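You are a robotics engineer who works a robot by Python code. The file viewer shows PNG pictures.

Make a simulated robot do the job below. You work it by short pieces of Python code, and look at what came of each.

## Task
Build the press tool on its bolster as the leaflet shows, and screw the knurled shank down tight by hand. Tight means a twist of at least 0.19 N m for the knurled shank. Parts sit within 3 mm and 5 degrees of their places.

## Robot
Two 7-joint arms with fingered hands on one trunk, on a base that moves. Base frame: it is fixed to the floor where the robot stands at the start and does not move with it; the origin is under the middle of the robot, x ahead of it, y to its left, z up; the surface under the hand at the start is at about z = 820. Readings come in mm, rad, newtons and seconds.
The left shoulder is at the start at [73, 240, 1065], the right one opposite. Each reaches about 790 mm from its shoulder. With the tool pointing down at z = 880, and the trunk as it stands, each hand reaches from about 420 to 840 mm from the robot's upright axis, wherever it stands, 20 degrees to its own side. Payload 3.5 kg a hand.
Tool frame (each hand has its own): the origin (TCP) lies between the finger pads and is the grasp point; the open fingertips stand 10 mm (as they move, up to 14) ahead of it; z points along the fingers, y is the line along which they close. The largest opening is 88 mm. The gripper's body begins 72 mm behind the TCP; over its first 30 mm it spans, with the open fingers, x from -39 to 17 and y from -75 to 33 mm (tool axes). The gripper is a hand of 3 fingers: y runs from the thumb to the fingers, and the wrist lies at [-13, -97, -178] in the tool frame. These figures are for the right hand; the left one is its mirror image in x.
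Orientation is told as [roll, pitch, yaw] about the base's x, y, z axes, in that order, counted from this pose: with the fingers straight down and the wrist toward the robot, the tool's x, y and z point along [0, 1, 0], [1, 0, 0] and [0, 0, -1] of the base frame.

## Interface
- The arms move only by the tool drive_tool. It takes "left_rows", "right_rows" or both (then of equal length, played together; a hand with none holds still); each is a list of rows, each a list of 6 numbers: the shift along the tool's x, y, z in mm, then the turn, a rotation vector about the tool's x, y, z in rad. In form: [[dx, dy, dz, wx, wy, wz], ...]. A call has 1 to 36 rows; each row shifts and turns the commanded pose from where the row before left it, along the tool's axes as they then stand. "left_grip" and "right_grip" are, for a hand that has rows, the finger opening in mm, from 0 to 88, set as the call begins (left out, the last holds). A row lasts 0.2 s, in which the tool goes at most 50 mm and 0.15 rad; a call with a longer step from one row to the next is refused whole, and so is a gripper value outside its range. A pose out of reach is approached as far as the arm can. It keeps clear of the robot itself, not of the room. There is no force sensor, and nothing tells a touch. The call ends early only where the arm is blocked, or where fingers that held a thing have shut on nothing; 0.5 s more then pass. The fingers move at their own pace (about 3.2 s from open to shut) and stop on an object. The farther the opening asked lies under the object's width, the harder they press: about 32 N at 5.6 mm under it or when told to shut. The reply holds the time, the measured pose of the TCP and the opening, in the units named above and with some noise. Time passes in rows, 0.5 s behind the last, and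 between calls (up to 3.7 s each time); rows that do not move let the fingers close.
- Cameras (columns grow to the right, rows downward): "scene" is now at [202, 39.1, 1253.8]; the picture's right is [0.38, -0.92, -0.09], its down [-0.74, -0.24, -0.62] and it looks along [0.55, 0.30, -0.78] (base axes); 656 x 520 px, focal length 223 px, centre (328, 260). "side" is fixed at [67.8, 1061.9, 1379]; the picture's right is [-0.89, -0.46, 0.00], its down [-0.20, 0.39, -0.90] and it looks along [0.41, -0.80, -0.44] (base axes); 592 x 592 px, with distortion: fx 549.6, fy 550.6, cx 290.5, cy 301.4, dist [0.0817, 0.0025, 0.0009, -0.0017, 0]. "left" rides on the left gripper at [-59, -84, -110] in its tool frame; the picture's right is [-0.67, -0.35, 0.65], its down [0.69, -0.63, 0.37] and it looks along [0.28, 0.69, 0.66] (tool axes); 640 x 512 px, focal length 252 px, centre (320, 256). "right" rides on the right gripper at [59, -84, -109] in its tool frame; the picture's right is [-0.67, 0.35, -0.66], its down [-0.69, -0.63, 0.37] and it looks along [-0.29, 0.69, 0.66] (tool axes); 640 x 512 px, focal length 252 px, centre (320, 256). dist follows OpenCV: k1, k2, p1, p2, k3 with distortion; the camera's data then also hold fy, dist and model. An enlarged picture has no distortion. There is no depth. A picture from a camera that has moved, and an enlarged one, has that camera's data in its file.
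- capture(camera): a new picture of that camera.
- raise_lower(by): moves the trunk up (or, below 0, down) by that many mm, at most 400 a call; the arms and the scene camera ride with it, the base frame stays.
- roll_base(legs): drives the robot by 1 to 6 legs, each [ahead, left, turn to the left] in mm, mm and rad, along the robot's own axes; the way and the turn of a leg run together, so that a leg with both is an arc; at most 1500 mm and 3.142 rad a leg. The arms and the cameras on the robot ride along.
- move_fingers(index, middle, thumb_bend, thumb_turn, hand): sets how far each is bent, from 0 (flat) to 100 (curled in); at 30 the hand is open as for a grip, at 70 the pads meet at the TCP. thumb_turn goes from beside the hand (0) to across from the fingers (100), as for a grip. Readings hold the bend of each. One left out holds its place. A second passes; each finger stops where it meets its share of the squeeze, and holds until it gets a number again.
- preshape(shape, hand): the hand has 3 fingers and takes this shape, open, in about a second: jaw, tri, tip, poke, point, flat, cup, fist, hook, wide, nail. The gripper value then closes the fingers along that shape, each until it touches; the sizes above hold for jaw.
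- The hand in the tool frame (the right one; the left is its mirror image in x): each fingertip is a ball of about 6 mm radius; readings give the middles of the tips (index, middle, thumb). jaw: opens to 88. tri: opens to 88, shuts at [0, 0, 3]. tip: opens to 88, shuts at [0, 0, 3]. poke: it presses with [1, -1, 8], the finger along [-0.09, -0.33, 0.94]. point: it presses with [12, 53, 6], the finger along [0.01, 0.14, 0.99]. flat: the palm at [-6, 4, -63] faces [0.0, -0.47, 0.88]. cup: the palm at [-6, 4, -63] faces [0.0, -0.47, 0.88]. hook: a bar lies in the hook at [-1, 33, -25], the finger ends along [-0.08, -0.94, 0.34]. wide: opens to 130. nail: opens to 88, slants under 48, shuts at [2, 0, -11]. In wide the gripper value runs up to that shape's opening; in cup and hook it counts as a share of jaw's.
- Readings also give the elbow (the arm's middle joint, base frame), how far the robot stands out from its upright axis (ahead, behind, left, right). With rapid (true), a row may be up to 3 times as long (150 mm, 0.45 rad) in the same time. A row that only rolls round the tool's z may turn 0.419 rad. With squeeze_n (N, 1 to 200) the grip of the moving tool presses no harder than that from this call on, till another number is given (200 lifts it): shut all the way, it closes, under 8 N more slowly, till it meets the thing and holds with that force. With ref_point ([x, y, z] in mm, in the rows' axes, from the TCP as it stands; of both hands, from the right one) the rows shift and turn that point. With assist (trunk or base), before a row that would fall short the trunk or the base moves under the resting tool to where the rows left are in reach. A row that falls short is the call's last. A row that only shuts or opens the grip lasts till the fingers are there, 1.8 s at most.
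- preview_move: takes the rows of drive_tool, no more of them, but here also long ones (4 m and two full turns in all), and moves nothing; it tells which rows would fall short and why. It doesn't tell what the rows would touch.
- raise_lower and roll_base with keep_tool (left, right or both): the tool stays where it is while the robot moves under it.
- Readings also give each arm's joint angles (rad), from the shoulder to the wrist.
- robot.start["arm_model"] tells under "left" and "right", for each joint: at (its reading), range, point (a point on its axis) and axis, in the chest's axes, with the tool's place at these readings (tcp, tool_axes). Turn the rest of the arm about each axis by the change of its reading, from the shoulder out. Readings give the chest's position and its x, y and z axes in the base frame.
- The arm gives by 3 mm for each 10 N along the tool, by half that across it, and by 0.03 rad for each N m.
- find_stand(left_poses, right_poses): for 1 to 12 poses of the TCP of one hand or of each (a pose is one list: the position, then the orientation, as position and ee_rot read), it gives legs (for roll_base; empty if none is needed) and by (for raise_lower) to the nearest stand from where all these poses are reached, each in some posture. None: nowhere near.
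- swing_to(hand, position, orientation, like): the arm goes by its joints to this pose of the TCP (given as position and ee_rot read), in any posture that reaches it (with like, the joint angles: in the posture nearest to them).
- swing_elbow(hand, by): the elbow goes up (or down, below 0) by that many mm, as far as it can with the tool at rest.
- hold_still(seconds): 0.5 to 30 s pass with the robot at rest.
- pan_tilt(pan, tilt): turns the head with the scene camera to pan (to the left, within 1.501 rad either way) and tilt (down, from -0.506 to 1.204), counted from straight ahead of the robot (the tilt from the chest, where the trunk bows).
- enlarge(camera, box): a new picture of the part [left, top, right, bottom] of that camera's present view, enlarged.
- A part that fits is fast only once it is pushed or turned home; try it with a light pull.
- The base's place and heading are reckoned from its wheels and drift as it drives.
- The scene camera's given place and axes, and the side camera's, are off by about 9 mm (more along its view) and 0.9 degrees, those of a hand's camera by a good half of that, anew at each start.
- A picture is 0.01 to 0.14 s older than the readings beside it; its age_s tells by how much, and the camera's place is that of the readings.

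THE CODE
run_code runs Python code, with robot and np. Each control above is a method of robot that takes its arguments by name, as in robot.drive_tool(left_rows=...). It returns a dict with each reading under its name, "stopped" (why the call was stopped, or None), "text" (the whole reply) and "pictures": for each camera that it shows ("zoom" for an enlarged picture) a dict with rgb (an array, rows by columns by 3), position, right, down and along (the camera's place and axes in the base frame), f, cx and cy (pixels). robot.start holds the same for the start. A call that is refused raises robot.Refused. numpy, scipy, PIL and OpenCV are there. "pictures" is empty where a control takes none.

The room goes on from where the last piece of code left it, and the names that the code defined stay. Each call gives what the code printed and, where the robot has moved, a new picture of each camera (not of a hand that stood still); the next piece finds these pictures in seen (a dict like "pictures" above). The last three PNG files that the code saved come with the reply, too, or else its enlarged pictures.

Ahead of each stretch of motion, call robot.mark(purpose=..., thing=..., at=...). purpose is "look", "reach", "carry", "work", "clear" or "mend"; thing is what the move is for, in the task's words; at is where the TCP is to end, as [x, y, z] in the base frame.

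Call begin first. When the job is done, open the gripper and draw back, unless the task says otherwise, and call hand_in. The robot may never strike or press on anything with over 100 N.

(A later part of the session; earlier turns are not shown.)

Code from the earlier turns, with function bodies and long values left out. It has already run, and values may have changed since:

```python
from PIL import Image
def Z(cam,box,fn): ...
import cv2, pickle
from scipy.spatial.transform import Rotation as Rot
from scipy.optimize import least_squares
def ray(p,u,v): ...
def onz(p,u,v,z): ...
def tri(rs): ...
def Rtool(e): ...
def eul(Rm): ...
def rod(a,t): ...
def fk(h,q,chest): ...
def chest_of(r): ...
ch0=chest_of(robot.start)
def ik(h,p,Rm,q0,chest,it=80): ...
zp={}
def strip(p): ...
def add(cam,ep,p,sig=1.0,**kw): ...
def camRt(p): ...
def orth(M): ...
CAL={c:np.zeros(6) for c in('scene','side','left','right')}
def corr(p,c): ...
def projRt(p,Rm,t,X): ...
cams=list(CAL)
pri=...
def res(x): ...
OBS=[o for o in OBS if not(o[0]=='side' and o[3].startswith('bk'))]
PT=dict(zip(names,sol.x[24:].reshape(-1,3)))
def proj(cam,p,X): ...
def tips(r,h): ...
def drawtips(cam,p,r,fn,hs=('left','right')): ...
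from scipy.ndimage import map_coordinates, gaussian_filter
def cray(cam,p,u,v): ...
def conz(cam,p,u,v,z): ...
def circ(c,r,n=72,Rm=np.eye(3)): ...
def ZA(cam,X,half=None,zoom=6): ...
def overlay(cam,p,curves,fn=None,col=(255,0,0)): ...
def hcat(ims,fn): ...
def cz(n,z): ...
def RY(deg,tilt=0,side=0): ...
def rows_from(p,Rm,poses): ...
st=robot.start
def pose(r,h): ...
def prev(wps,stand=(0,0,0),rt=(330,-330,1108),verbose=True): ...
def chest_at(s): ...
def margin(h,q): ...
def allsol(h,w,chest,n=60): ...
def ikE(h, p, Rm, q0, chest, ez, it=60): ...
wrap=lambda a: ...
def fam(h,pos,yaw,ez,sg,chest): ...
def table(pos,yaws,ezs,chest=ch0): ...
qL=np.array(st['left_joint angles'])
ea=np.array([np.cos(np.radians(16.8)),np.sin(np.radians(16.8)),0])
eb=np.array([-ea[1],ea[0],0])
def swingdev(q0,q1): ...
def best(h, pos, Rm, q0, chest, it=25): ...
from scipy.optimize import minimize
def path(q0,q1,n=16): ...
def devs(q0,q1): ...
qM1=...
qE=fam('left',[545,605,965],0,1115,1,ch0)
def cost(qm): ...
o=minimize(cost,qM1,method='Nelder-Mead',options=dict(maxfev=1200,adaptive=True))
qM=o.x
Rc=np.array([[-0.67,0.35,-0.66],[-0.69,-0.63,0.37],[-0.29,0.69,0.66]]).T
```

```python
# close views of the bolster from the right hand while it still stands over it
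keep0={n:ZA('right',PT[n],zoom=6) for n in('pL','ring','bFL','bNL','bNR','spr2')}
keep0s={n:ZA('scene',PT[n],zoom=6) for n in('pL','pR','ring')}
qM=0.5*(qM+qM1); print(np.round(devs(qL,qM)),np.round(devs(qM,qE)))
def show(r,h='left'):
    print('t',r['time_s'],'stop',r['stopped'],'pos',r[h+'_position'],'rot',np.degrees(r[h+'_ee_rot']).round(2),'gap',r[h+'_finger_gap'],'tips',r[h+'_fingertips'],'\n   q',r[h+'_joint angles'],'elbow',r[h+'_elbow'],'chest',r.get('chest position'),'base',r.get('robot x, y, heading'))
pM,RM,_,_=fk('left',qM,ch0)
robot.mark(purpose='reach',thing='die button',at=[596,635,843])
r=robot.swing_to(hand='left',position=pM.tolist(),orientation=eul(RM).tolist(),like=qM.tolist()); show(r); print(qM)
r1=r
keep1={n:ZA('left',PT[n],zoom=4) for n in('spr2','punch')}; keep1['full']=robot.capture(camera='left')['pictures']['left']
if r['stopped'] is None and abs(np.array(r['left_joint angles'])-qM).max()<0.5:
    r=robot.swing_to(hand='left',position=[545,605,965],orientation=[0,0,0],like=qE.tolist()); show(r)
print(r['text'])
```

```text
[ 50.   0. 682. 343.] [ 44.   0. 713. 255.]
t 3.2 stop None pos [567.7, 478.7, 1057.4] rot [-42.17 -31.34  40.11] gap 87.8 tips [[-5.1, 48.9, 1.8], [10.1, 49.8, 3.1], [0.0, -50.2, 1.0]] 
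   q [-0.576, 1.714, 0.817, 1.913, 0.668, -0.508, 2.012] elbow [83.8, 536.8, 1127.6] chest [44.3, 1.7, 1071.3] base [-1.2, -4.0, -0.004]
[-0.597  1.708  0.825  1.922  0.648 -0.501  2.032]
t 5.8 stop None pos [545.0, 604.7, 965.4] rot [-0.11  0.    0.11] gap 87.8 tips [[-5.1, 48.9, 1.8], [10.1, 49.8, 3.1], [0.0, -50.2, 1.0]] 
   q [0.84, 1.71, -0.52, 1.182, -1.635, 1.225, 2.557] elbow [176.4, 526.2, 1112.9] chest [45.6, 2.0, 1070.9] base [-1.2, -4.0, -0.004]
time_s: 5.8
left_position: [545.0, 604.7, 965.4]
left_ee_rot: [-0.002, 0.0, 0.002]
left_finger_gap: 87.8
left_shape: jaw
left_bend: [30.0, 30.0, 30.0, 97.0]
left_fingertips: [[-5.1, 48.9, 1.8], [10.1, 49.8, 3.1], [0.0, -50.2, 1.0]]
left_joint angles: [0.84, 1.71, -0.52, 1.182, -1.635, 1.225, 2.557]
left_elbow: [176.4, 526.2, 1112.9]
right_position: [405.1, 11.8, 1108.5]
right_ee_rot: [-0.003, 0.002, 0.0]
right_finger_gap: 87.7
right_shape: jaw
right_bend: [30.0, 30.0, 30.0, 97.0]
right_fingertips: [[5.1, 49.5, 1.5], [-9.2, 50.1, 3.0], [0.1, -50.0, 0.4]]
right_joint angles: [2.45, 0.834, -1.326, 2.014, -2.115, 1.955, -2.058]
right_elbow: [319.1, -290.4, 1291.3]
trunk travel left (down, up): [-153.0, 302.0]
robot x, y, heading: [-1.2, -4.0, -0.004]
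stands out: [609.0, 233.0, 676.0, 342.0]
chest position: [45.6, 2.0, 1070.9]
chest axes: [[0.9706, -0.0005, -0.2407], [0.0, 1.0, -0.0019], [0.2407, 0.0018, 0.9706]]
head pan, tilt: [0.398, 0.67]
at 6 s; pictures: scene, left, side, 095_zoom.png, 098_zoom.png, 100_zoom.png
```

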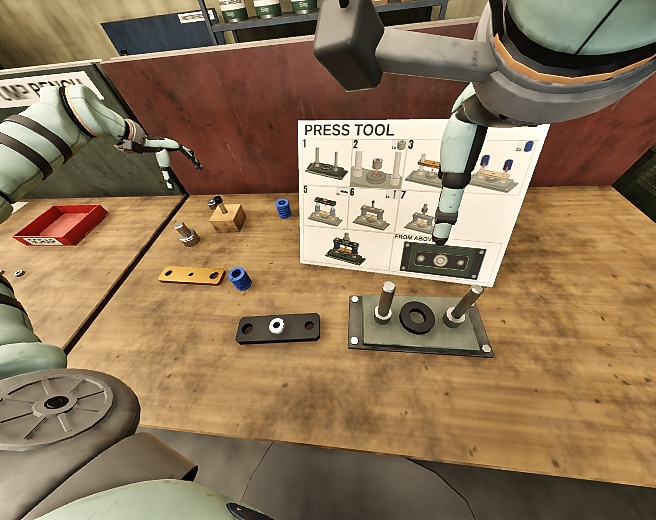

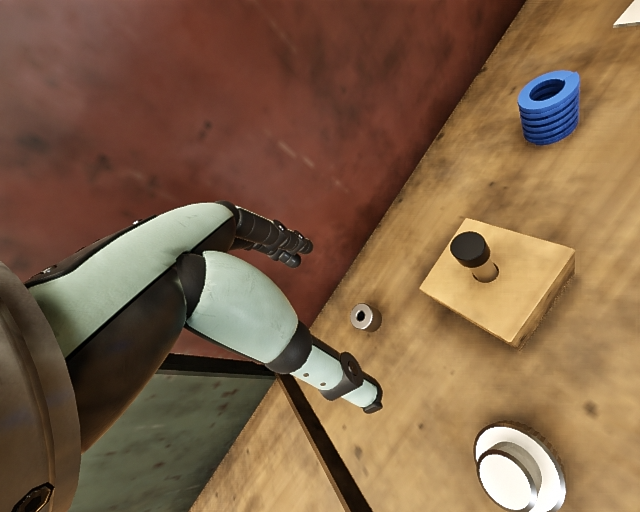

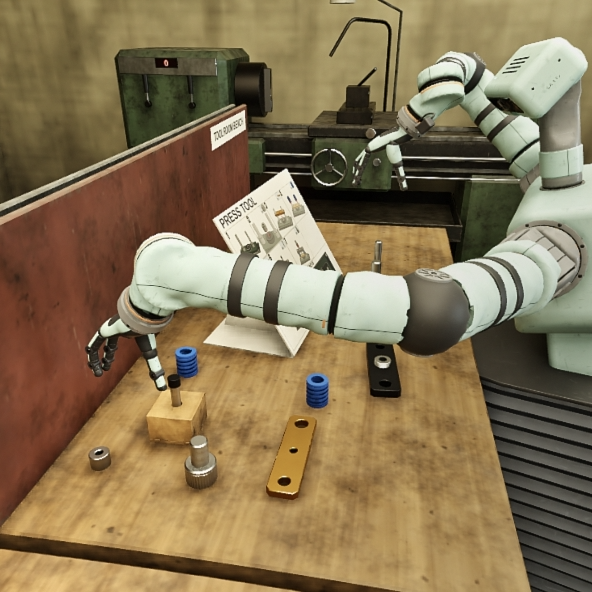

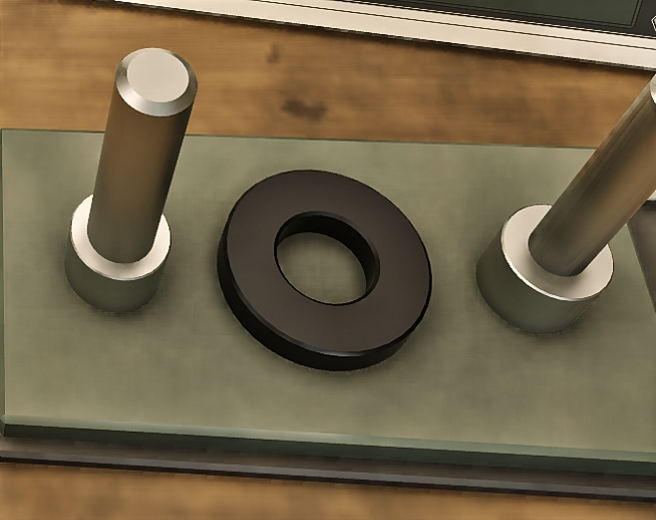

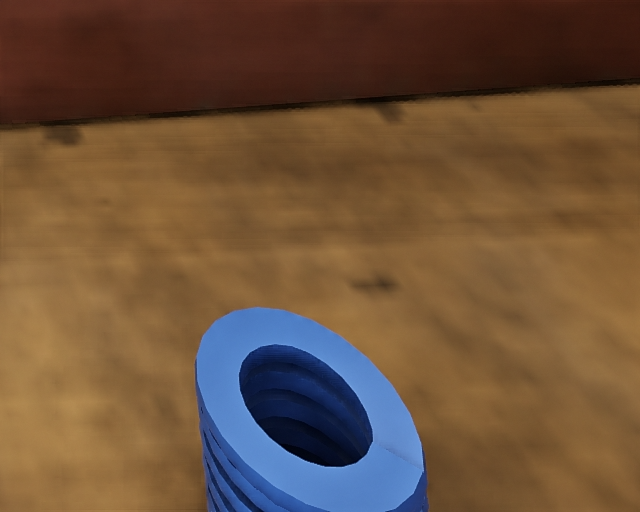

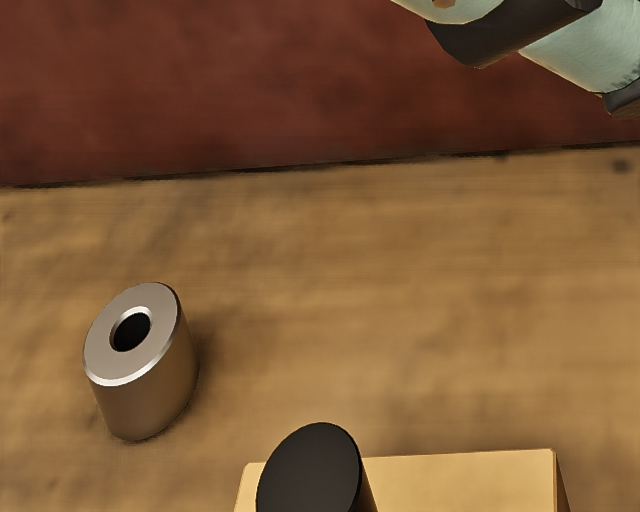

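```python
def gradimg(p):
    if '_g' not in p:
        g=np.sqrt(p['rgb'].astype(float)+4); p['_g']=[(gaussian_filter(g[...,c],1.0,order=(0,1)),gaussian_filter(g[...,c],1.0,order=(1,0))) for c in range(3)]
    return p['_g']
def strip(p): return {k:v for k,v in p.items() if k not in('rgb','_g')}
def nresp(p,uv,n):
    s=0
    for gx,gy in gradimg(p):
        a=map_coordinates(gx,[uv[...,1],uv[...,0]],order=1)*n[...,0]+map_coordinates(gy,[uv[...,1],uv[...,0]],order=1)*n[...,1]; s=s+a*a
    return np.sqrt(s)
def edges(p,uv,n,w,thr=0.12):
    ts=np.arange(-w,w+.01,0.25); Rr=nresp(p,uv[:,None]+ts[None,:,None]*n[:,None],n[:,None])*np.exp(-0.5*(ts/(1.2*w))**2)
    i=Rr.argmax(1); ok=(i>0)&(i<len(ts)-1)&(Rr.max(1)>thr); return ts[i],ok
def findcirc(cam,p,X,r,search=14,Rm=np.eye(3),guess=None,w=2.5,sc=(0.97,1,1.03)):
    c=proj(cam,p,X)[0]; uv=proj(cam,p,circ(X,r,90,Rm))-c
    if guess is not None: c=np.array(guess,float)
    t=np.roll(uv,-1,0)-np.roll(uv,1,0); n=np.c_[t[:,1],-t[:,0]]; n/=np.linalg.norm(n,axis=1)[:,None]
    g=np.arange(-search,search+.1,1.); G=np.stack(np.meshgrid(g,g),-1).reshape(-1,2); b=(-1,)
    for s in sc:
        v=np.sqrt(np.minimum(nresp(p,c+G[:,None]+s*uv[None],n[None]),2.0)).mean(1); i=v.argmax()
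        if v[i]>b[0]: b=(v[i],c+G[i],s)
    _,c,s=b
    for it in range(3):
        d,ok=edges(p,c+s*uv,n,w if it==0 else 2.0); A=np.c_[n,(n*uv).sum(1)][ok]; d=d[ok]
        if len(d)<12: return None
        x=least_squares(lambda x:A@x-d,np.zeros(3),loss='cauchy',f_scale=0.5).x; c=c+x[:2]; s+=x[2]
    inl=(abs(A@x-d)<0.8).sum()/90
    p.setdefault('_m',[]).append(c+s*uv)
    return c,s*r,inl
def marked(p):
    im=p['rgb'].copy()
    for m in p.get('_m',[]):
        for a in m[::3]: cv2.circle(im,(int(a[0]*16),int(a[1]*16)),14,(255,0,0),-1,cv2.LINE_AA,4)
    return im
def strip(p): return {k:v for k,v in p.items() if k not in('rgb','_g','_m')}
RAD=dict(die=12.7,spr1=11.0,spr2=11.0,punch=8.7,shank=10.7,pL=7.2,pR=5.8,ring=15.2,gL=11.0,gS=9.5,gM=6.4,bL=10.6,bS=9.1,boss=7.9)
def grid(ims,fn,cols=3,s=0.66):
    ims=[cv2.resize(i,None,fx=s,fy=s,interpolation=cv2.INTER_AREA) if s!=1 else i for i in ims]; H=max(i.shape[0] for i in ims); W=max(i.shape[1] for i in ims)
    ims=[np.pad(i,((0,H-i.shape[0]),(0,W-i.shape[1]),(0,0))) for i in ims]; cols=min(cols,len(ims))
    while len(ims)%cols: ims.append(np.zeros_like(ims[0]))
    Image.fromarray(np.vstack([np.hstack(ims[i:i+cols]) for i in range(0,len(ims),cols)])).save(fn)
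def observe(cam,ep,ns,fn=None,search=20,half=32,minin=0.55,store=True):
    ims=[]
    for n in ns:
        p=ZA(cam,PT[n],half=half) if cam in('left','right') else ZA(cam,PT[n],zoom=6)
        f=findcirc(cam,p,PT[n],RAD[n],search)
        if f is not None:
            print(cam,n,'d',(f[0]-proj(cam,p,PT[n])[0]).round(1),'r %.2f inl %.2f'%f[1:],'f',round(p['f']))
            if f[2]>minin and store: OBS.append((cam,ep,strip(p),n,*f[0],0.7))
        else: print(cam,n,'none')
        ims.append(marked(p))
    if fn: grid(ims,fn)
    return ims
n0=len(OBS)
ims=observe('left',2,['die','spr2','punch','shank'])
for k,n in(('spr2','spr2'),('punch','die')):
    p=keep1[k]; f=findcirc('left',p,PT[n],RAD[n],20); print(n,f,f[0]-proj('left',p,PT[n])[0]); ims.append(marked(p)); OBS.append(('left',1,strip(p),n,*f[0],0.7))
grid(ims,'a.png')
p=ZA('side',[545,605,985],zoom=5); drawtips('side',p,r,'b.png',('left',)); pTip2=p; r2=r
```

```text
left die d [-6.2 12.5] r 13.03 inl 1.00 f 2020
left spr2 d [-6.6 11.2] r 10.88 inl 0.73 f 1632
left punch d [-12.5  12.6] r 9.08 inl 0.77 f 1206
left shank d [-13.1  12.5] r 10.47 inl 0.94 f 1010
spr2 (array([302.581, 402.429]), np.float64(10.578834296639135), np.float64(0.9333333333333333)) [-18.617 -20.193]
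die (array([130.897, 328.51 ]), np.float64(12.821073832406134), np.float64(0.9333333333333333)) [ -3.693 -15.921]
at 6 s; pictures: a.png, b.png
```

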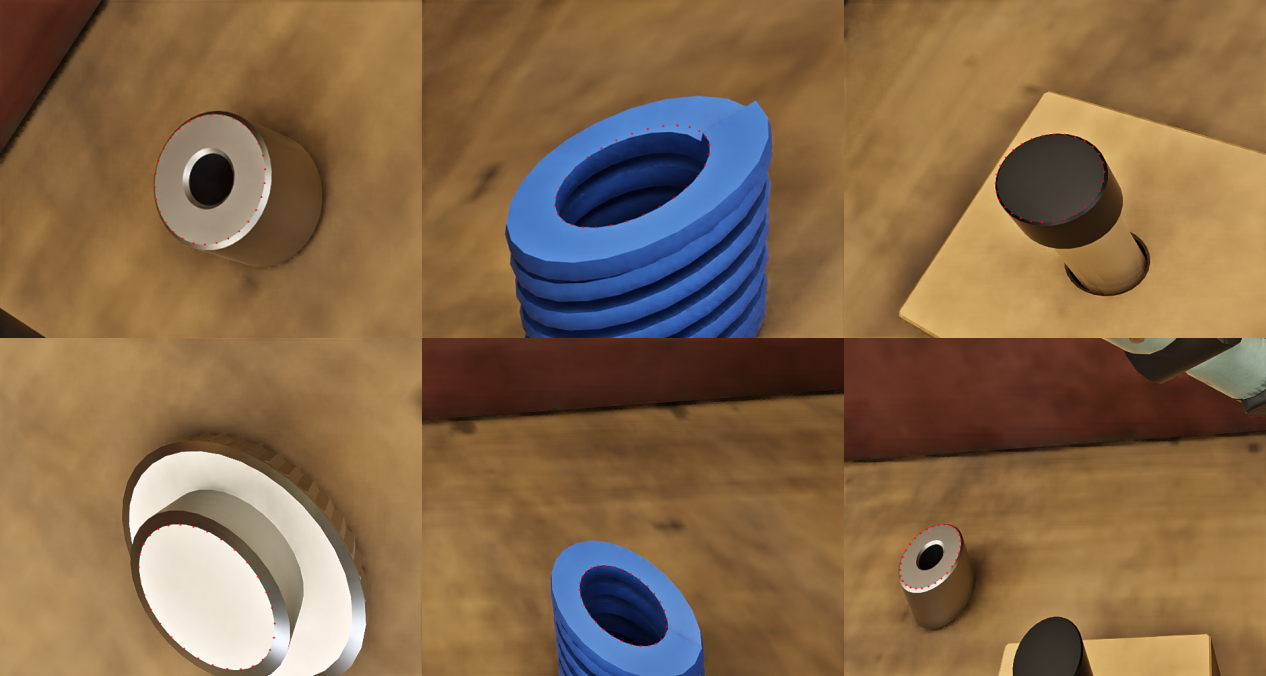

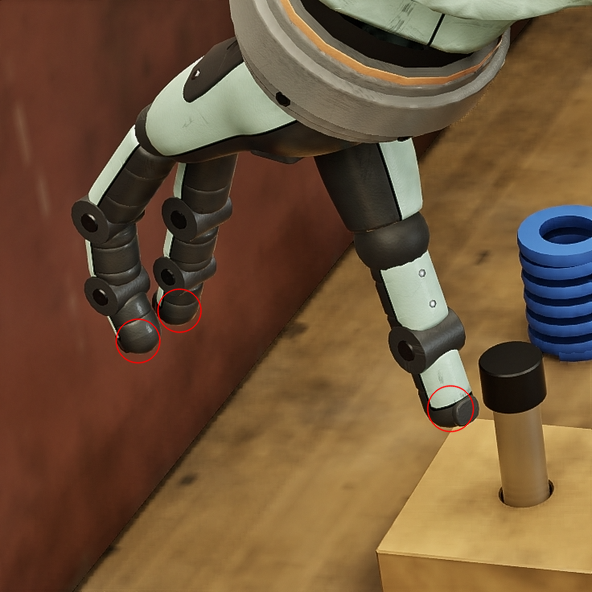

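```python
EP={}
def bundle(verbose=True):
    global PT
    names=sorted({o[3] for o in OBS}); eps=sorted({(o[0],o[1]) for o in OBS if o[0]!='side'})
    ci=np.array([cams.index(o[0]) for o in OBS]); ni=np.array([names.index(o[3]) for o in OBS]); ei=np.array([eps.index((o[0],o[1])) if o[0]!='side' else len(eps) for o in OBS])
    Rn=np.array([orth(camRt(o[2])[0]) for o in OBS]); tn=np.array([o[2]['position'] for o in OBS],float)
    f=np.array([o[2]['f'] for o in OBS]); cc=np.array([[o[2]['cx'],o[2]['cy']] for o in OBS]); uv=np.array([o[4:6] for o in OBS],float); sg=np.array([o[6] for o in OBS])
    d=np.linalg.norm(np.array([PT[o[3]] for o in OBS])-tn,axis=1); sg=np.sqrt(sg**2+(np.where([o[3].startswith('spr') for o in OBS],0.4,0.1)*f/d)**2)
    N=len(names);E=len(eps); pr=np.array([pri[c] for c in cams]); pe=np.array([.25,.25,.25,.0015,.0015,.0015])
    def res(x):
        C=x[:24].reshape(4,6); X=x[24:24+3*N].reshape(-1,3); Ee=x[24+3*N:].reshape(-1,6)
        c=C[ci]+np.vstack([Ee,np.zeros(6)])[ei]
        Y=np.einsum('nij,ni->nj',Rn,X[ni]-tn)-c[:,:3]; Y=Rot.from_rotvec(-c[:,3:]).apply(Y)
        e=(f[:,None]*Y[:,:2]/Y[:,2:]+cc-uv)/sg[:,None]
        return np.r_[e.ravel(),(C/pr).ravel(),(Ee/pe).ravel()]
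    x0=np.r_[np.ravel([CAL[c] for c in cams]),np.ravel([PT[n] for n in names]),np.ravel([EP.get(e,np.zeros(6)) for e in eps])]
    s=least_squares(res,x0,x_scale='jac',loss='soft_l1',f_scale=2,max_nfev=30)
    sd=np.sqrt(np.diag(np.linalg.pinv(s.jac.T@s.jac)))
    for i,c in enumerate(cams): CAL[c]=s.x[6*i:6*i+6]
    PT.update(zip(names,s.x[24:24+3*N].reshape(-1,3))); EP.update(zip(eps,s.x[24+3*N:].reshape(-1,6)))
    e=res(s.x)[:2*len(OBS)].reshape(-1,2)
    print('rms',np.sqrt((e**2).mean()).round(2),[(o[0],o[1],o[3],a.round(1)) for o,a in zip(OBS,e) if np.linalg.norm(a)>3])
    if verbose:
        for i,c in enumerate(cams): print(c,CAL[c][:3].round(2),(CAL[c][3:]*1000).round(1),'sd',sd[6*i:6*i+3].round(2))
        for e_ in eps[-8:]: print(e_,EP[e_][:3].round(2),(EP[e_][3:]*1000).round(1))
        print({n:PT[n].round(1).tolist() for n in names})
bundle()
cur=r
def prevseq(wps,start=None,rt=None):
    p,Rm=start or pose(cur,'left'); ps=[(np.array(w[:3],float),RY(*w[3:])) for w in wps]; lr=rows_from(p,Rm,ps)
    if rt is not None:
        rr=rows_from(*pose(cur,'right'),[rt])+[[0]*6]*(len(ps)-1); o=robot.preview_move(left_rows=lr,right_rows=rr)
    else: o=robot.preview_move(left_rows=lr)
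    return [l for l in o['text'].split('\n') if 'fingertips' not in l]
PARK=(np.array([375,-335,1090.]),RY(2,0,35))
A=[[596,635,900,0],[596,635,842,0],[590,630,960,0],[480,350,1030,-80],[409,-18,1010,-160],[409,-18,872,-160],[409,-18,1000,-160]]
print(prevseq(A,rt=PARK))
print(prevseq(A+[[353,500,920,-165],[353,500,836,-165],[353,500,950,-165],[380,250,1010,106],[409,-18,1000,17],[409,-18,884,17]],rt=PARK))
print(prevseq(A+[[380,250,1010,106],[353,500,920,15],[353,500,836,15],[353,500,950,15],[380,250,1010,106],[409,-18,1000,197],[409,-18,884,197]],rt=PARK))
print(prevseq(A+[[380,250,1010,-74],[353,500,920,15],[353,500,836,15],[353,500,950,15],[380,250,1010,-74],[409,-18,1000,197],[409,-18,884,197]],rt=PARK))
```

```text
rms 0.34 []
scene [0.62 0.74 0.39] [-4.9  6.9 -0.2] sd [2.14 1.96 2.32]
side [  1.72  -2.9  -11.67] [ 0.5 -4.   5.9] sd [2.58 3.29 2.03]
left [ 0.6  -1.16  2.44] [-5.3 -2.3 -2.1] sd [1.15 1.18 2.11]
right [-0.36 -2.25 -5.89] [ 2.5 -2.   1.8] sd [1.94 2.05 2.3 ]
('left', 0) [-0.   -0.    0.03] [-0.1  0.4 -0.2]
('left', 1) [ 0.02 -0.   -0.07] [-0.4  0.2  0. ]
('left', 2) [-0.01 -0.    0.05] [ 0.1 -0.8 -0. ]
('right', 0) [-0.   -0.01 -0.02] [ 0.2 -0.2  0.2]
('scene', 0) [0. 0. 0.] [-0.1  0.2 -0. ]
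{'bFL': [418.1, 104.3, 835.2], 'bL': [284.7, 283.8, 837.9], 'bNL': [335.9, 79.1, 835.0], 'bNR': [401.5, -136.4, 836.9], 'bS': [332.8, 169.8, 838.4], 'bk1': [499.6, 548.4, 869.0], 'bk2': [520.4, 482.8, 869.7], 'bk3': [586.1, 504.4, 869.1], 'bk4': [564.8, 569.9, 869.4], 'boss': [308.7, 226.7, 848.2], 'die': [595.3, 639.1, 843.9], 'gL': [368.7, 442.7, 833.5], 'gM': [352.3, 502.6, 833.5], 'gS': [336.3, 562.5, 833.1], 'leaf1': [476.5, 260.1, 823.8], 'pL': [391.9, 43.0, 960.9], 'pR': [427.7, -74.9, 960.9], 'punch': [542.8, 526.7, 918.1], 'ring': [409.8, -16.6, 860.1], 'shank': [448.5, 598.1, 886.6], 'spr1': [376.7, 364.7, 866.5], 'spr2': [628.8, 390.5, 866.5]}
['every row is in reach']
['every row is in reach']
['left hand would fall short: row 9, 13, 14 (row 9: joint 1, 3, 4 at its end (1 is at the shoulder); short by 160.0 mm and 0.96 rad; another posture of the arm reaches the last pose; with assist the robot looks for a place from which the rows are in reach)']
['every row is in reach']
at 6 s; pictures: scene, side
```

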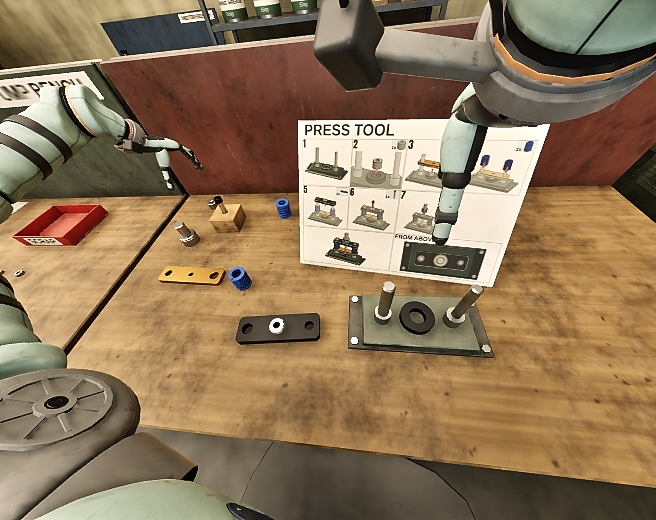

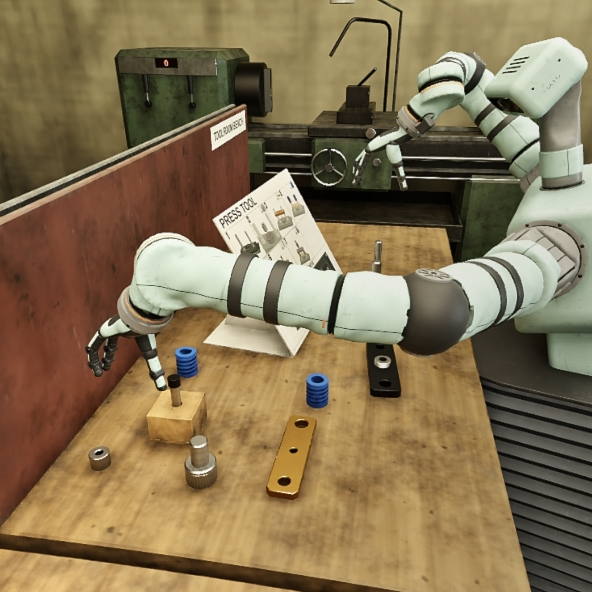

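```python
def tipimg(cam,p,r,h='left'):
    im=p['rgb'].copy(); Rm,t=corr(p,CAL[cam])
    for X in tips(r,h):
        d=(X-t)/np.linalg.norm(X-t); u=np.cross(d,[0,0,1]);u/=np.linalg.norm(u); B=np.c_[u,np.cross(d,u),d]
        for a in proj(cam,p,circ(X,6,30,B)):
            if abs(a).max()<5000: cv2.circle(im,(int(a[0]*16),int(a[1]*16)),16,(255,0,0),-1,cv2.LINE_AA,4)
    return im
tp=tips(cur,'left')
pa=ZA('left',tp[:2].mean(0),zoom=6); pb=ZA('left',tp[2],zoom=5); pc=ZA('side',tp.mean(0)+[-12,0,8],zoom=6); pd=ZA('scene',tp.mean(0)+[-12,0,8],zoom=8)
hcat([tipimg('left',pa,cur),tipimg('left',pb,cur)],'a.png'); hcat([tipimg('side',pc,cur),tipimg('scene',pd,cur)],'b.png')
tp=tips(cur,'right')
pe_=ZA('scene',tp[2],zoom=6); pf=ZA('side',tp.mean(0)+[-12,0,8],zoom=8); pg=ZA('right',tp[2],zoom=5);ph=ZA('right',tp[:2].mean(0),zoom=6)
grid([tipimg('scene',pe_,cur,'right'),tipimg('side',pf,cur,'right'),tipimg('right',pg,cur,'right'),tipimg('right',ph,cur,'right')],'c.png',2,1)
```

```text
at 6 s; pictures: a.png, b.png, c.png
```

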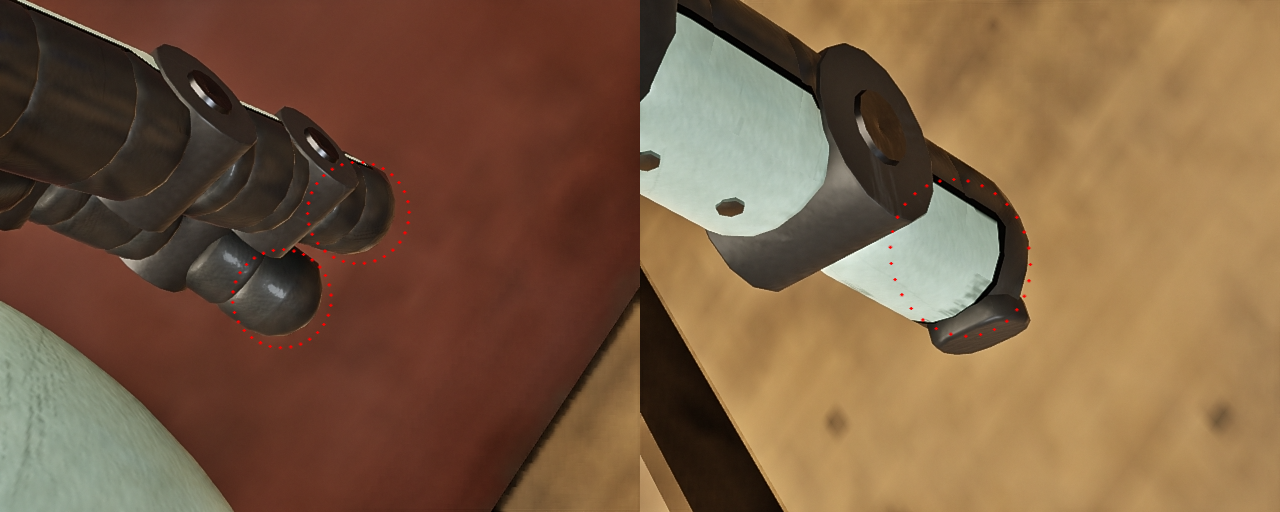

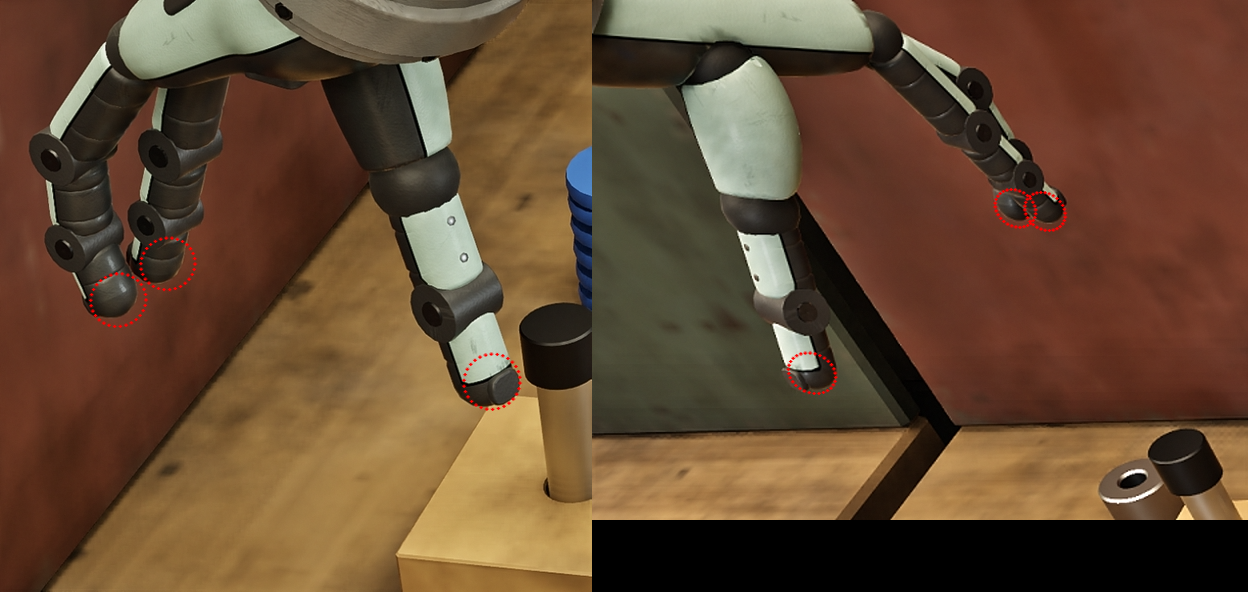

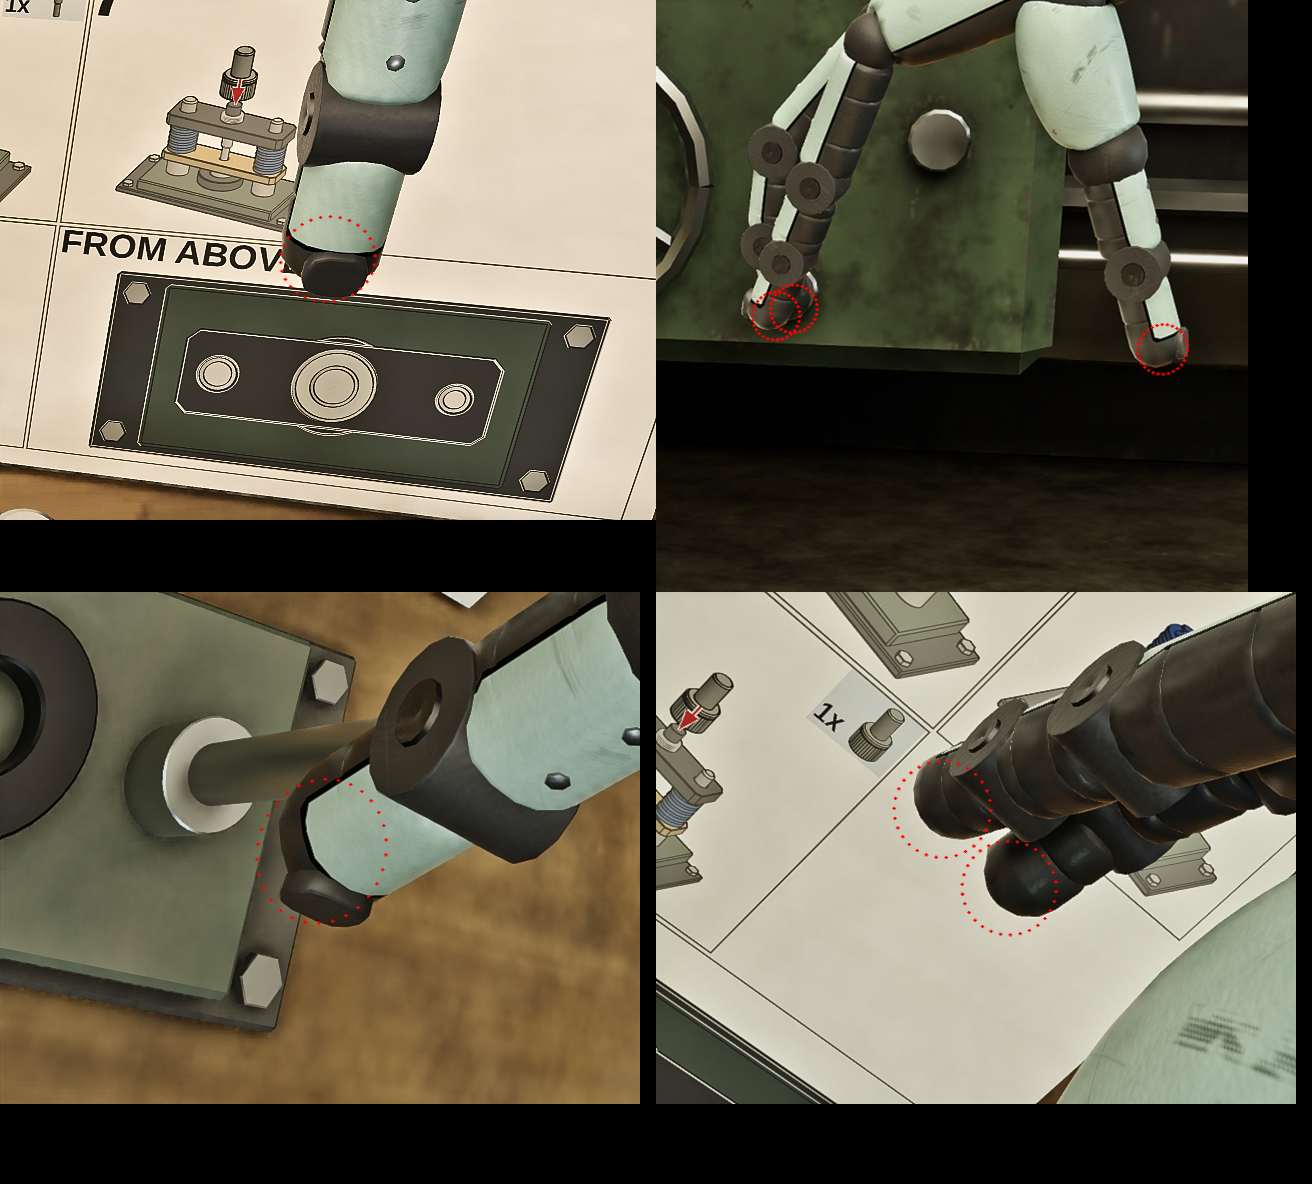

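```python
PRI={}
def addtips(cam,ep,p,r,h,tag,**kw):
    tp=tips(r,h)
    for k,uv in kw.items():
        n='%s_%s%s'%(tag,h[0],k); X=tp['imt'.index(k)]; PT.setdefault(n,X); PRI[n]=(X,0.5)
        Rm,t=corr(p,CAL[cam]); OBS.append((cam,ep,strip(p),n,*uv,0.4*p['f']/np.linalg.norm(X-t)))
addtips('left',2,pa,cur,'left','T2',i=(352,209),m=(276,291))
addtips('side',2,pc,cur,'left','T2',m=(111,293),i=(158,258),t=(483,380))
addtips('scene',2,pd,cur,'left','T2',m=(421,204),i=(454,207),t=(221,370))
addtips('scene',2,pe_,cur,'right','T2',t=(332,252))
addtips('side',2,pf,cur,'right','T2',i=(115,309),t=(502,343))
addtips('right',2,ph,cur,'right','T2',i=(299,205),m=(370,284))
def bundle(verbose=True):
    names=sorted({o[3] for o in OBS}); eps=sorted({(o[0],o[1]) for o in OBS if o[0]!='side'},key=lambda e:e[1])
    ci=np.array([cams.index(o[0]) for o in OBS]); ni=np.array([names.index(o[3]) for o in OBS]); ei=np.array([eps.index((o[0],o[1])) if o[0]!='side' else len(eps) for o in OBS])
    Rn=np.array([orth(camRt(o[2])[0]) for o in OBS]); tn=np.array([o[2]['position'] for o in OBS],float)
    f=np.array([o[2]['f'] for o in OBS]); cc=np.array([[o[2]['cx'],o[2]['cy']] for o in OBS]); uv=np.array([o[4:6] for o in OBS],float); sg=np.array([o[6] for o in OBS])
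    d=np.linalg.norm(np.array([PT[o[3]] for o in OBS])-tn,axis=1); sg=np.sqrt(sg**2+(np.where([o[3].startswith('spr') for o in OBS],0.4,0.08)*f/d)**2)
    N=len(names); pr=np.array([pri[c] for c in cams]); pe=np.array([.2,.2,.2,.0012,.0012,.0012])
    pi=[i for i,n in enumerate(names) if n in PRI]; pX=np.array([PRI[names[i]][0] for i in pi]); ps=np.array([PRI[names[i]][1] for i in pi])[:,None]
    def res(x):
        C=x[:24].reshape(4,6); X=x[24:24+3*N].reshape(-1,3); Ee=x[24+3*N:].reshape(-1,6)
        c=C[ci]+np.vstack([Ee,np.zeros(6)])[ei]
        Y=np.einsum('nij,ni->nj',Rn,X[ni]-tn)-c[:,:3]; Y=Rot.from_rotvec(-c[:,3:]).apply(Y)
        e=(f[:,None]*Y[:,:2]/Y[:,2:]+cc-uv)/sg[:,None]
        return np.r_[e.ravel(),(C/pr).ravel(),(Ee/pe).ravel(),((X[pi]-pX)/ps).ravel()]
    x0=np.r_[np.ravel([CAL[c] for c in cams]),np.ravel([PT[n] for n in names]),np.ravel([EP.get(e,np.zeros(6)) for e in eps])]
    s=least_squares(res,x0,x_scale='jac',loss='soft_l1',f_scale=2,max_nfev=20)
    sd=np.sqrt(np.diag(np.linalg.pinv(s.jac.T@s.jac)))
    for i,c in enumerate(cams): CAL[c]=s.x[6*i:6*i+6]
    PT.update(zip(names,s.x[24:24+3*N].reshape(-1,3))); EP.update(zip(eps,s.x[24+3*N:].reshape(-1,6)))
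    e=res(s.x)[:2*len(OBS)].reshape(-1,2)
    print('rms',np.sqrt((e**2).mean()).round(2),[(o[0],o[1],o[3],a.round(1)) for o,a in zip(OBS,e) if np.linalg.norm(a)>3])
    if verbose:
        for i,c in enumerate(cams): print(c,CAL[c][:3].round(2),(CAL[c][3:]*1000).round(1),'sd',sd[6*i:6*i+3].round(2))
        for e_ in eps[-4:]: print(e_,EP[e_][:3].round(2),(EP[e_][3:]*1000).round(1))
        print({n:PT[n].round(1).tolist() for n in names if n not in PRI})
RAD.update(die=12.9,punch=9.0,shank=10.5,spr2=10.8,spr1=10.8)
observe('scene',2,['pL','pR','shank','gL','bL','bS'],'a.png',search=8)
bundle()
# ---- motion helpers
CMD={'left':(np.array([545,605,965.]),RY(0)),'right':(np.array([405.1,11.9,1108.4]),RY(0))}
def smooth(wps,vmax=45,wmax=0.14,ramp=3,n=None,blend=0.35):
    # wps: rows [x,y,z,yaw,tilt,side], the first is the start; corners are rounded, ends eased
    W=np.array([list(w)+[0]*(6-len(w)) for w in wps],float)
    cost=lambda D:np.maximum(np.linalg.norm(D[:,:3],axis=1)/vmax,np.radians(np.linalg.norm(D[:,3:],axis=1))/wmax)
    pts=[W[0]]
    for i in range(1,len(W)-1):
        l0,l1=cost(np.array([W[i]-W[i-1],W[i+1]-W[i]])); d=min(l0,l1)*blend
        a=W[i]+(W[i-1]-W[i])*d/l0; b=W[i]+(W[i+1]-W[i])*d/l1
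        pts+=[(1-t)**2*a+2*t*(1-t)*W[i]+t*t*b for t in np.linspace(0,1,9)]
    pts=np.array(pts+[W[-1]]); s=np.r_[0,np.cumsum(cost(np.diff(pts,axis=0)))]
    N=n or 1
    while True:
        k=np.arange(N); v=np.minimum(1,np.minimum(k+1,N-k)/(ramp+0.5))
        if v.sum()>=s[-1]: break
        N+=1
    u=np.cumsum(v)/v.sum()*s[-1]
    return np.array([np.interp(u,s,pts[:,j]) for j in range(6)]).T
CW={'left':np.array([545,605,965,0,0,0.]),'right':np.array([405.1,11.9,1108.4,0,0,0.])}
LOG=[]
def drive(tr,grip=None,sq=None,rtr=None,check=True,quiet=False):
    global cur
    kw={}
    for h,t in(('left',tr),('right',rtr)):
        if t is not None: kw[h+'_rows']=rows_from(CW[h][:3],RY(*CW[h][3:]),[(w[:3],RY(*w[3:])) for w in t])
    if check:
        o=robot.preview_move(**kw)['text']
        if 'every row is in reach' not in o: raise RuntimeError(o)
    if grip is not None: kw['left_grip']=float(grip)
    if sq is not None: kw['squeeze_n']=float(sq)
    r=robot.drive_tool(**kw); cur=r
    for h,t in(('left',tr),('right',rtr)):
        if t is not None: CW[h]=np.array(t[-1],float)
    p,Rm=pose(r,'left'); err=p-CW['left'][:3]; er=Rot.from_matrix(Rm@RY(*CW['left'][3:]).T).as_rotvec()
    LOG.append((CW['left'].copy(),{k:v for k,v in r.items() if k!='pictures'}))
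    if not quiet: show(r); print('   rows',len(tr if tr is not None else rtr),'cmd',CW['left'].round(1),'err',err.round(1),'mrad',(er*1000).round(0),'bend',r['left_bend'])
    extra=[l for l in r['text'].split('\n') if not l.startswith(('time_s','left_','right_','trunk','robot x','stands','chest','head'))]
    if extra: print('   ',extra)
    if r['stopped']: raise RuntimeError('stopped: %s'%r['stopped'])
    return r
def go(*wps,grip=None,sq=None,**k): return drive(smooth([CW['left']]+list(wps),**k),grip,sq)
def hold(n=1,grip=None,sq=None): return drive([CW['left']]*n,grip,sq,check=False)
def tcp_for(X,yaw,off): return np.array(X,float)-RY(yaw)@np.array(off,float)
g=tcp_for(PT['die'],3,[1.8,0,0]); print(g)
tl=smooth([CW['left'],[g[0]-6,g[1]-3,915,3],[g[0],g[1],875,3]],n=14); trr=smooth([CW['right'],[375,-335,1090,2,0,35]],n=14); print(len(tl),len(trr))
robot.mark(purpose='reach',thing='die button',at=[float(g[0]),float(g[1]),843])
drive(tl,grip=46,rtr=trr); show(cur,'right')
```

```text
scene pL d [-1.1 -0.5] r 7.48 inl 0.87 f 1331
scene pR d [ 1.5 -1.5] r 5.50 inl 0.92 f 1328
scene shank d [-1.5 -2. ] r 10.43 inl 0.97 f 1331
scene gL d [-0.2  0.6] r 10.40 inl 0.82 f 1331
scene bL d [-0.9 -0.6] r 11.27 inl 1.00 f 1331
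scene bS d [-0.6 -0.9] r 9.26 inl 1.00 f 1331
rms 0.46 []
scene [0.19 1.53 0.19] [-6.9  6.2  2.4] sd [1.04 0.83 0.94]
side [  1.55  -2.92 -10.36] [-0.7 -2.5  5.7] sd [1.72 2.24 1.1 ]
left [ 0.93 -0.69  1.93] [-6.9 -1.3  0.8] sd [0.54 0.55 0.47]
right [-1.88 -1.15 -5.94] [ 1.5 -3.   2.3] sd [0.77 0.8  1.17]
('left', 1) [-0.05  0.03 -0.1 ] [-1.  -0.4  0.7]
('scene', 2) [-0.01  0.01  0.05] [-0.2  0.2  0.2]
('left', 2) [ 0.03 -0.01  0.  ] [0.2 0.  0. ]
('right', 2) [-0.02  0.03  0.  ] [-0.2 -0.1  0. ]
{'bFL': [416.3, 104.7, 834.4], 'bL': [283.0, 284.6, 837.8], 'bNL': [334.2, 79.6, 834.2], 'bNR': [399.8, -136.3, 834.8], 'bS': [331.1, 170.4, 838.0], 'bk1': [498.1, 548.5, 868.9], 'bk2': [518.8, 483.0, 869.4], 'bk3': [584.4, 504.4, 868.8], 'bk4': [563.1, 569.9, 869.2], 'boss': [307.0, 227.3, 847.9], 'die': [593.8, 638.9, 843.9], 'gL': [367.1, 443.1, 833.3], 'gM': [350.8, 503.1, 833.6], 'gS': [334.9, 562.9, 833.4], 'leaf1': [474.6, 260.5, 823.3], 'pL': [390.2, 43.4, 959.9], 'pR': [426.3, -75.0, 959.7], 'punch': [541.4, 526.7, 917.8], 'ring': [408.0, -16.1, 859.2], 'shank': [447.3, 598.2, 887.1], 'spr1': [375.2, 365.2, 866.2], 'spr2': [626.9, 390.5, 865.9]}
[593.888 637.139 843.874]
14 14
t 9.8 stop None pos [594.0, 637.5, 875.6] rot [-0.11 -0.06  2.86] gap 45.3 tips [[-5.3, 27.7, 4.0], [9.0, 28.7, 3.0], [0.0, -28.3, 2.9]] 
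   q [1.016, 1.388, -0.606, 0.756, -1.765, 1.178, 2.379] elbow [244.4, 502.0, 1049.5] chest [45.2, 0.0, 1070.2] base [-1.2, -4.0, -0.004]
   rows 14 cmd [593.9 637.1 875.    3.    0.    0. ] err [0.1 0.4 0.6] mrad [-2. -1. -2.] bend [49.0, 49.0, 50.0, 100.0]
    ["left joints allow a turn about the tool's z of: [0.175, -0.349]", "right joints allow a turn about the tool's z of: [1.92, 0.0]"]
t 9.8 stop None pos [372.5, -336.5, 1090.4] rot [34.89  0.34  2.12] gap 87.7 tips [[5.1, 49.5, 1.5], [-9.2, 50.1, 3.0], [0.1, -50.0, 0.4]] 
   q [2.122, 2.354, -1.487, 2.203, -1.218, 1.262, -3.018] elbow [14.4, -516.5, 1136.7] chest [45.2, 0.0, 1070.2] base [-1.2, -4.0, -0.004]
at 10 s; pictures: scene, right, left, side, a.png
```

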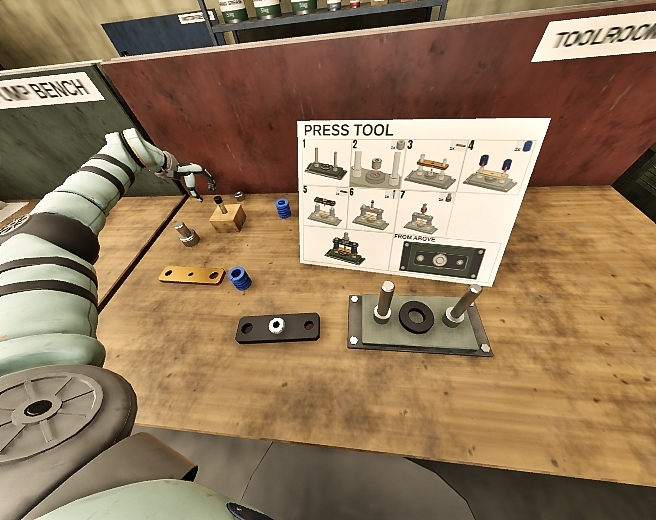

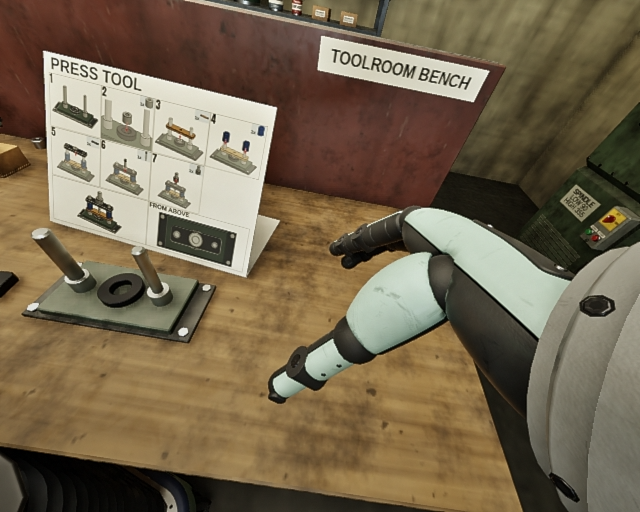

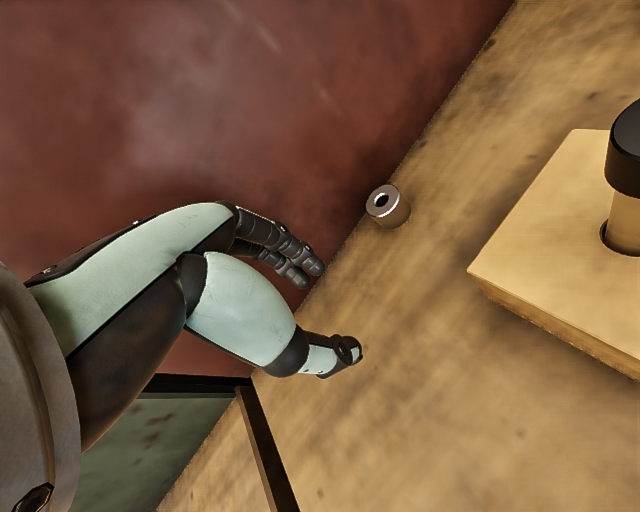

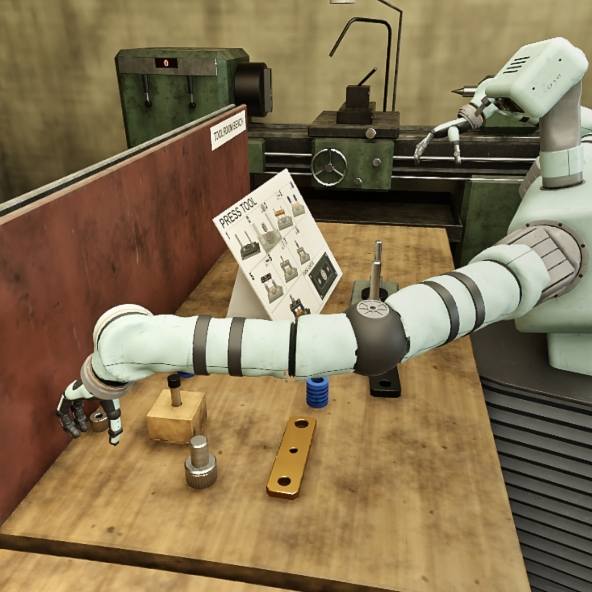

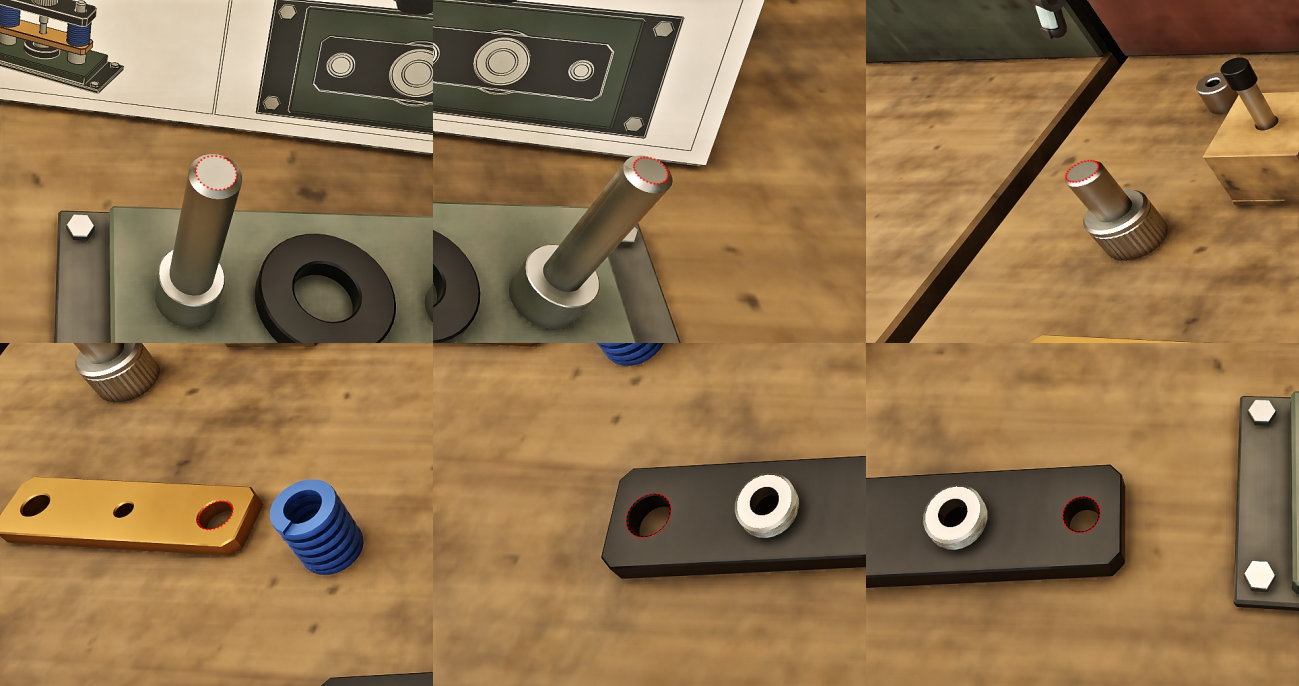

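```python
X,e=tri([cray('left',seen['left'],382,200),cray('scene',seen['scene'],239,194)]); print(X,e)
OBS=[(o if o[3]!='die' else o[:3]+('die0',)+o[4:]) for o in OBS]; PT['die0']=PT['die'].copy()
PT['die']=conz('left',seen['left'],382,200,843.9); print(PT['die'],PT['die']@ea,PT['die']@eb,PT['die']-PT['die0'])
RAD.update(pL=7.5,pR=5.5,gL=11.2,bL=11.25,bS=9.25,gS=9.25)
ims=observe('left',3,['die'])+observe('scene',3,['die','punch','shank'],search=8)+observe('side',3,['die','shank'],search=8)+observe('right',3,['pL','pR','die'],search=14,half=50)
grid(ims,'a.png')
Z('side',[40,340,220,500],'b.png');
```

```text
[656.855 576.127 842.376] [0.8, 0.8]
[656.423 576.071 843.9  ] 794.9093574470022 361.75737672078685 [ 62.629 -62.865   0.026]
left die d [-4.4 -0.2] r 13.11 inl 0.99 f 1503
scene die d [-1.6  1. ] r 13.06 inl 0.97 f 1331
scene punch d [-0.8 -0.4] r 9.56 inl 0.92 f 1328
scene shank d [-0.7 -1.2] r 10.45 inl 0.97 f 1331
side die d [-0.5  3.3] r 13.06 inl 0.79 f 3327
side shank d [-0.  -1.6] r 10.48 inl 0.99 f 3313
right pL d [-1.4  5.5] r 7.53 inl 0.94 f 1657
right pR d [0.6 5.7] r 5.55 inl 0.89 f 1683
right die d [-5.5  1.4] r 13.10 inl 0.96 f 2020
at 10 s; pictures: a.png, b.png
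```

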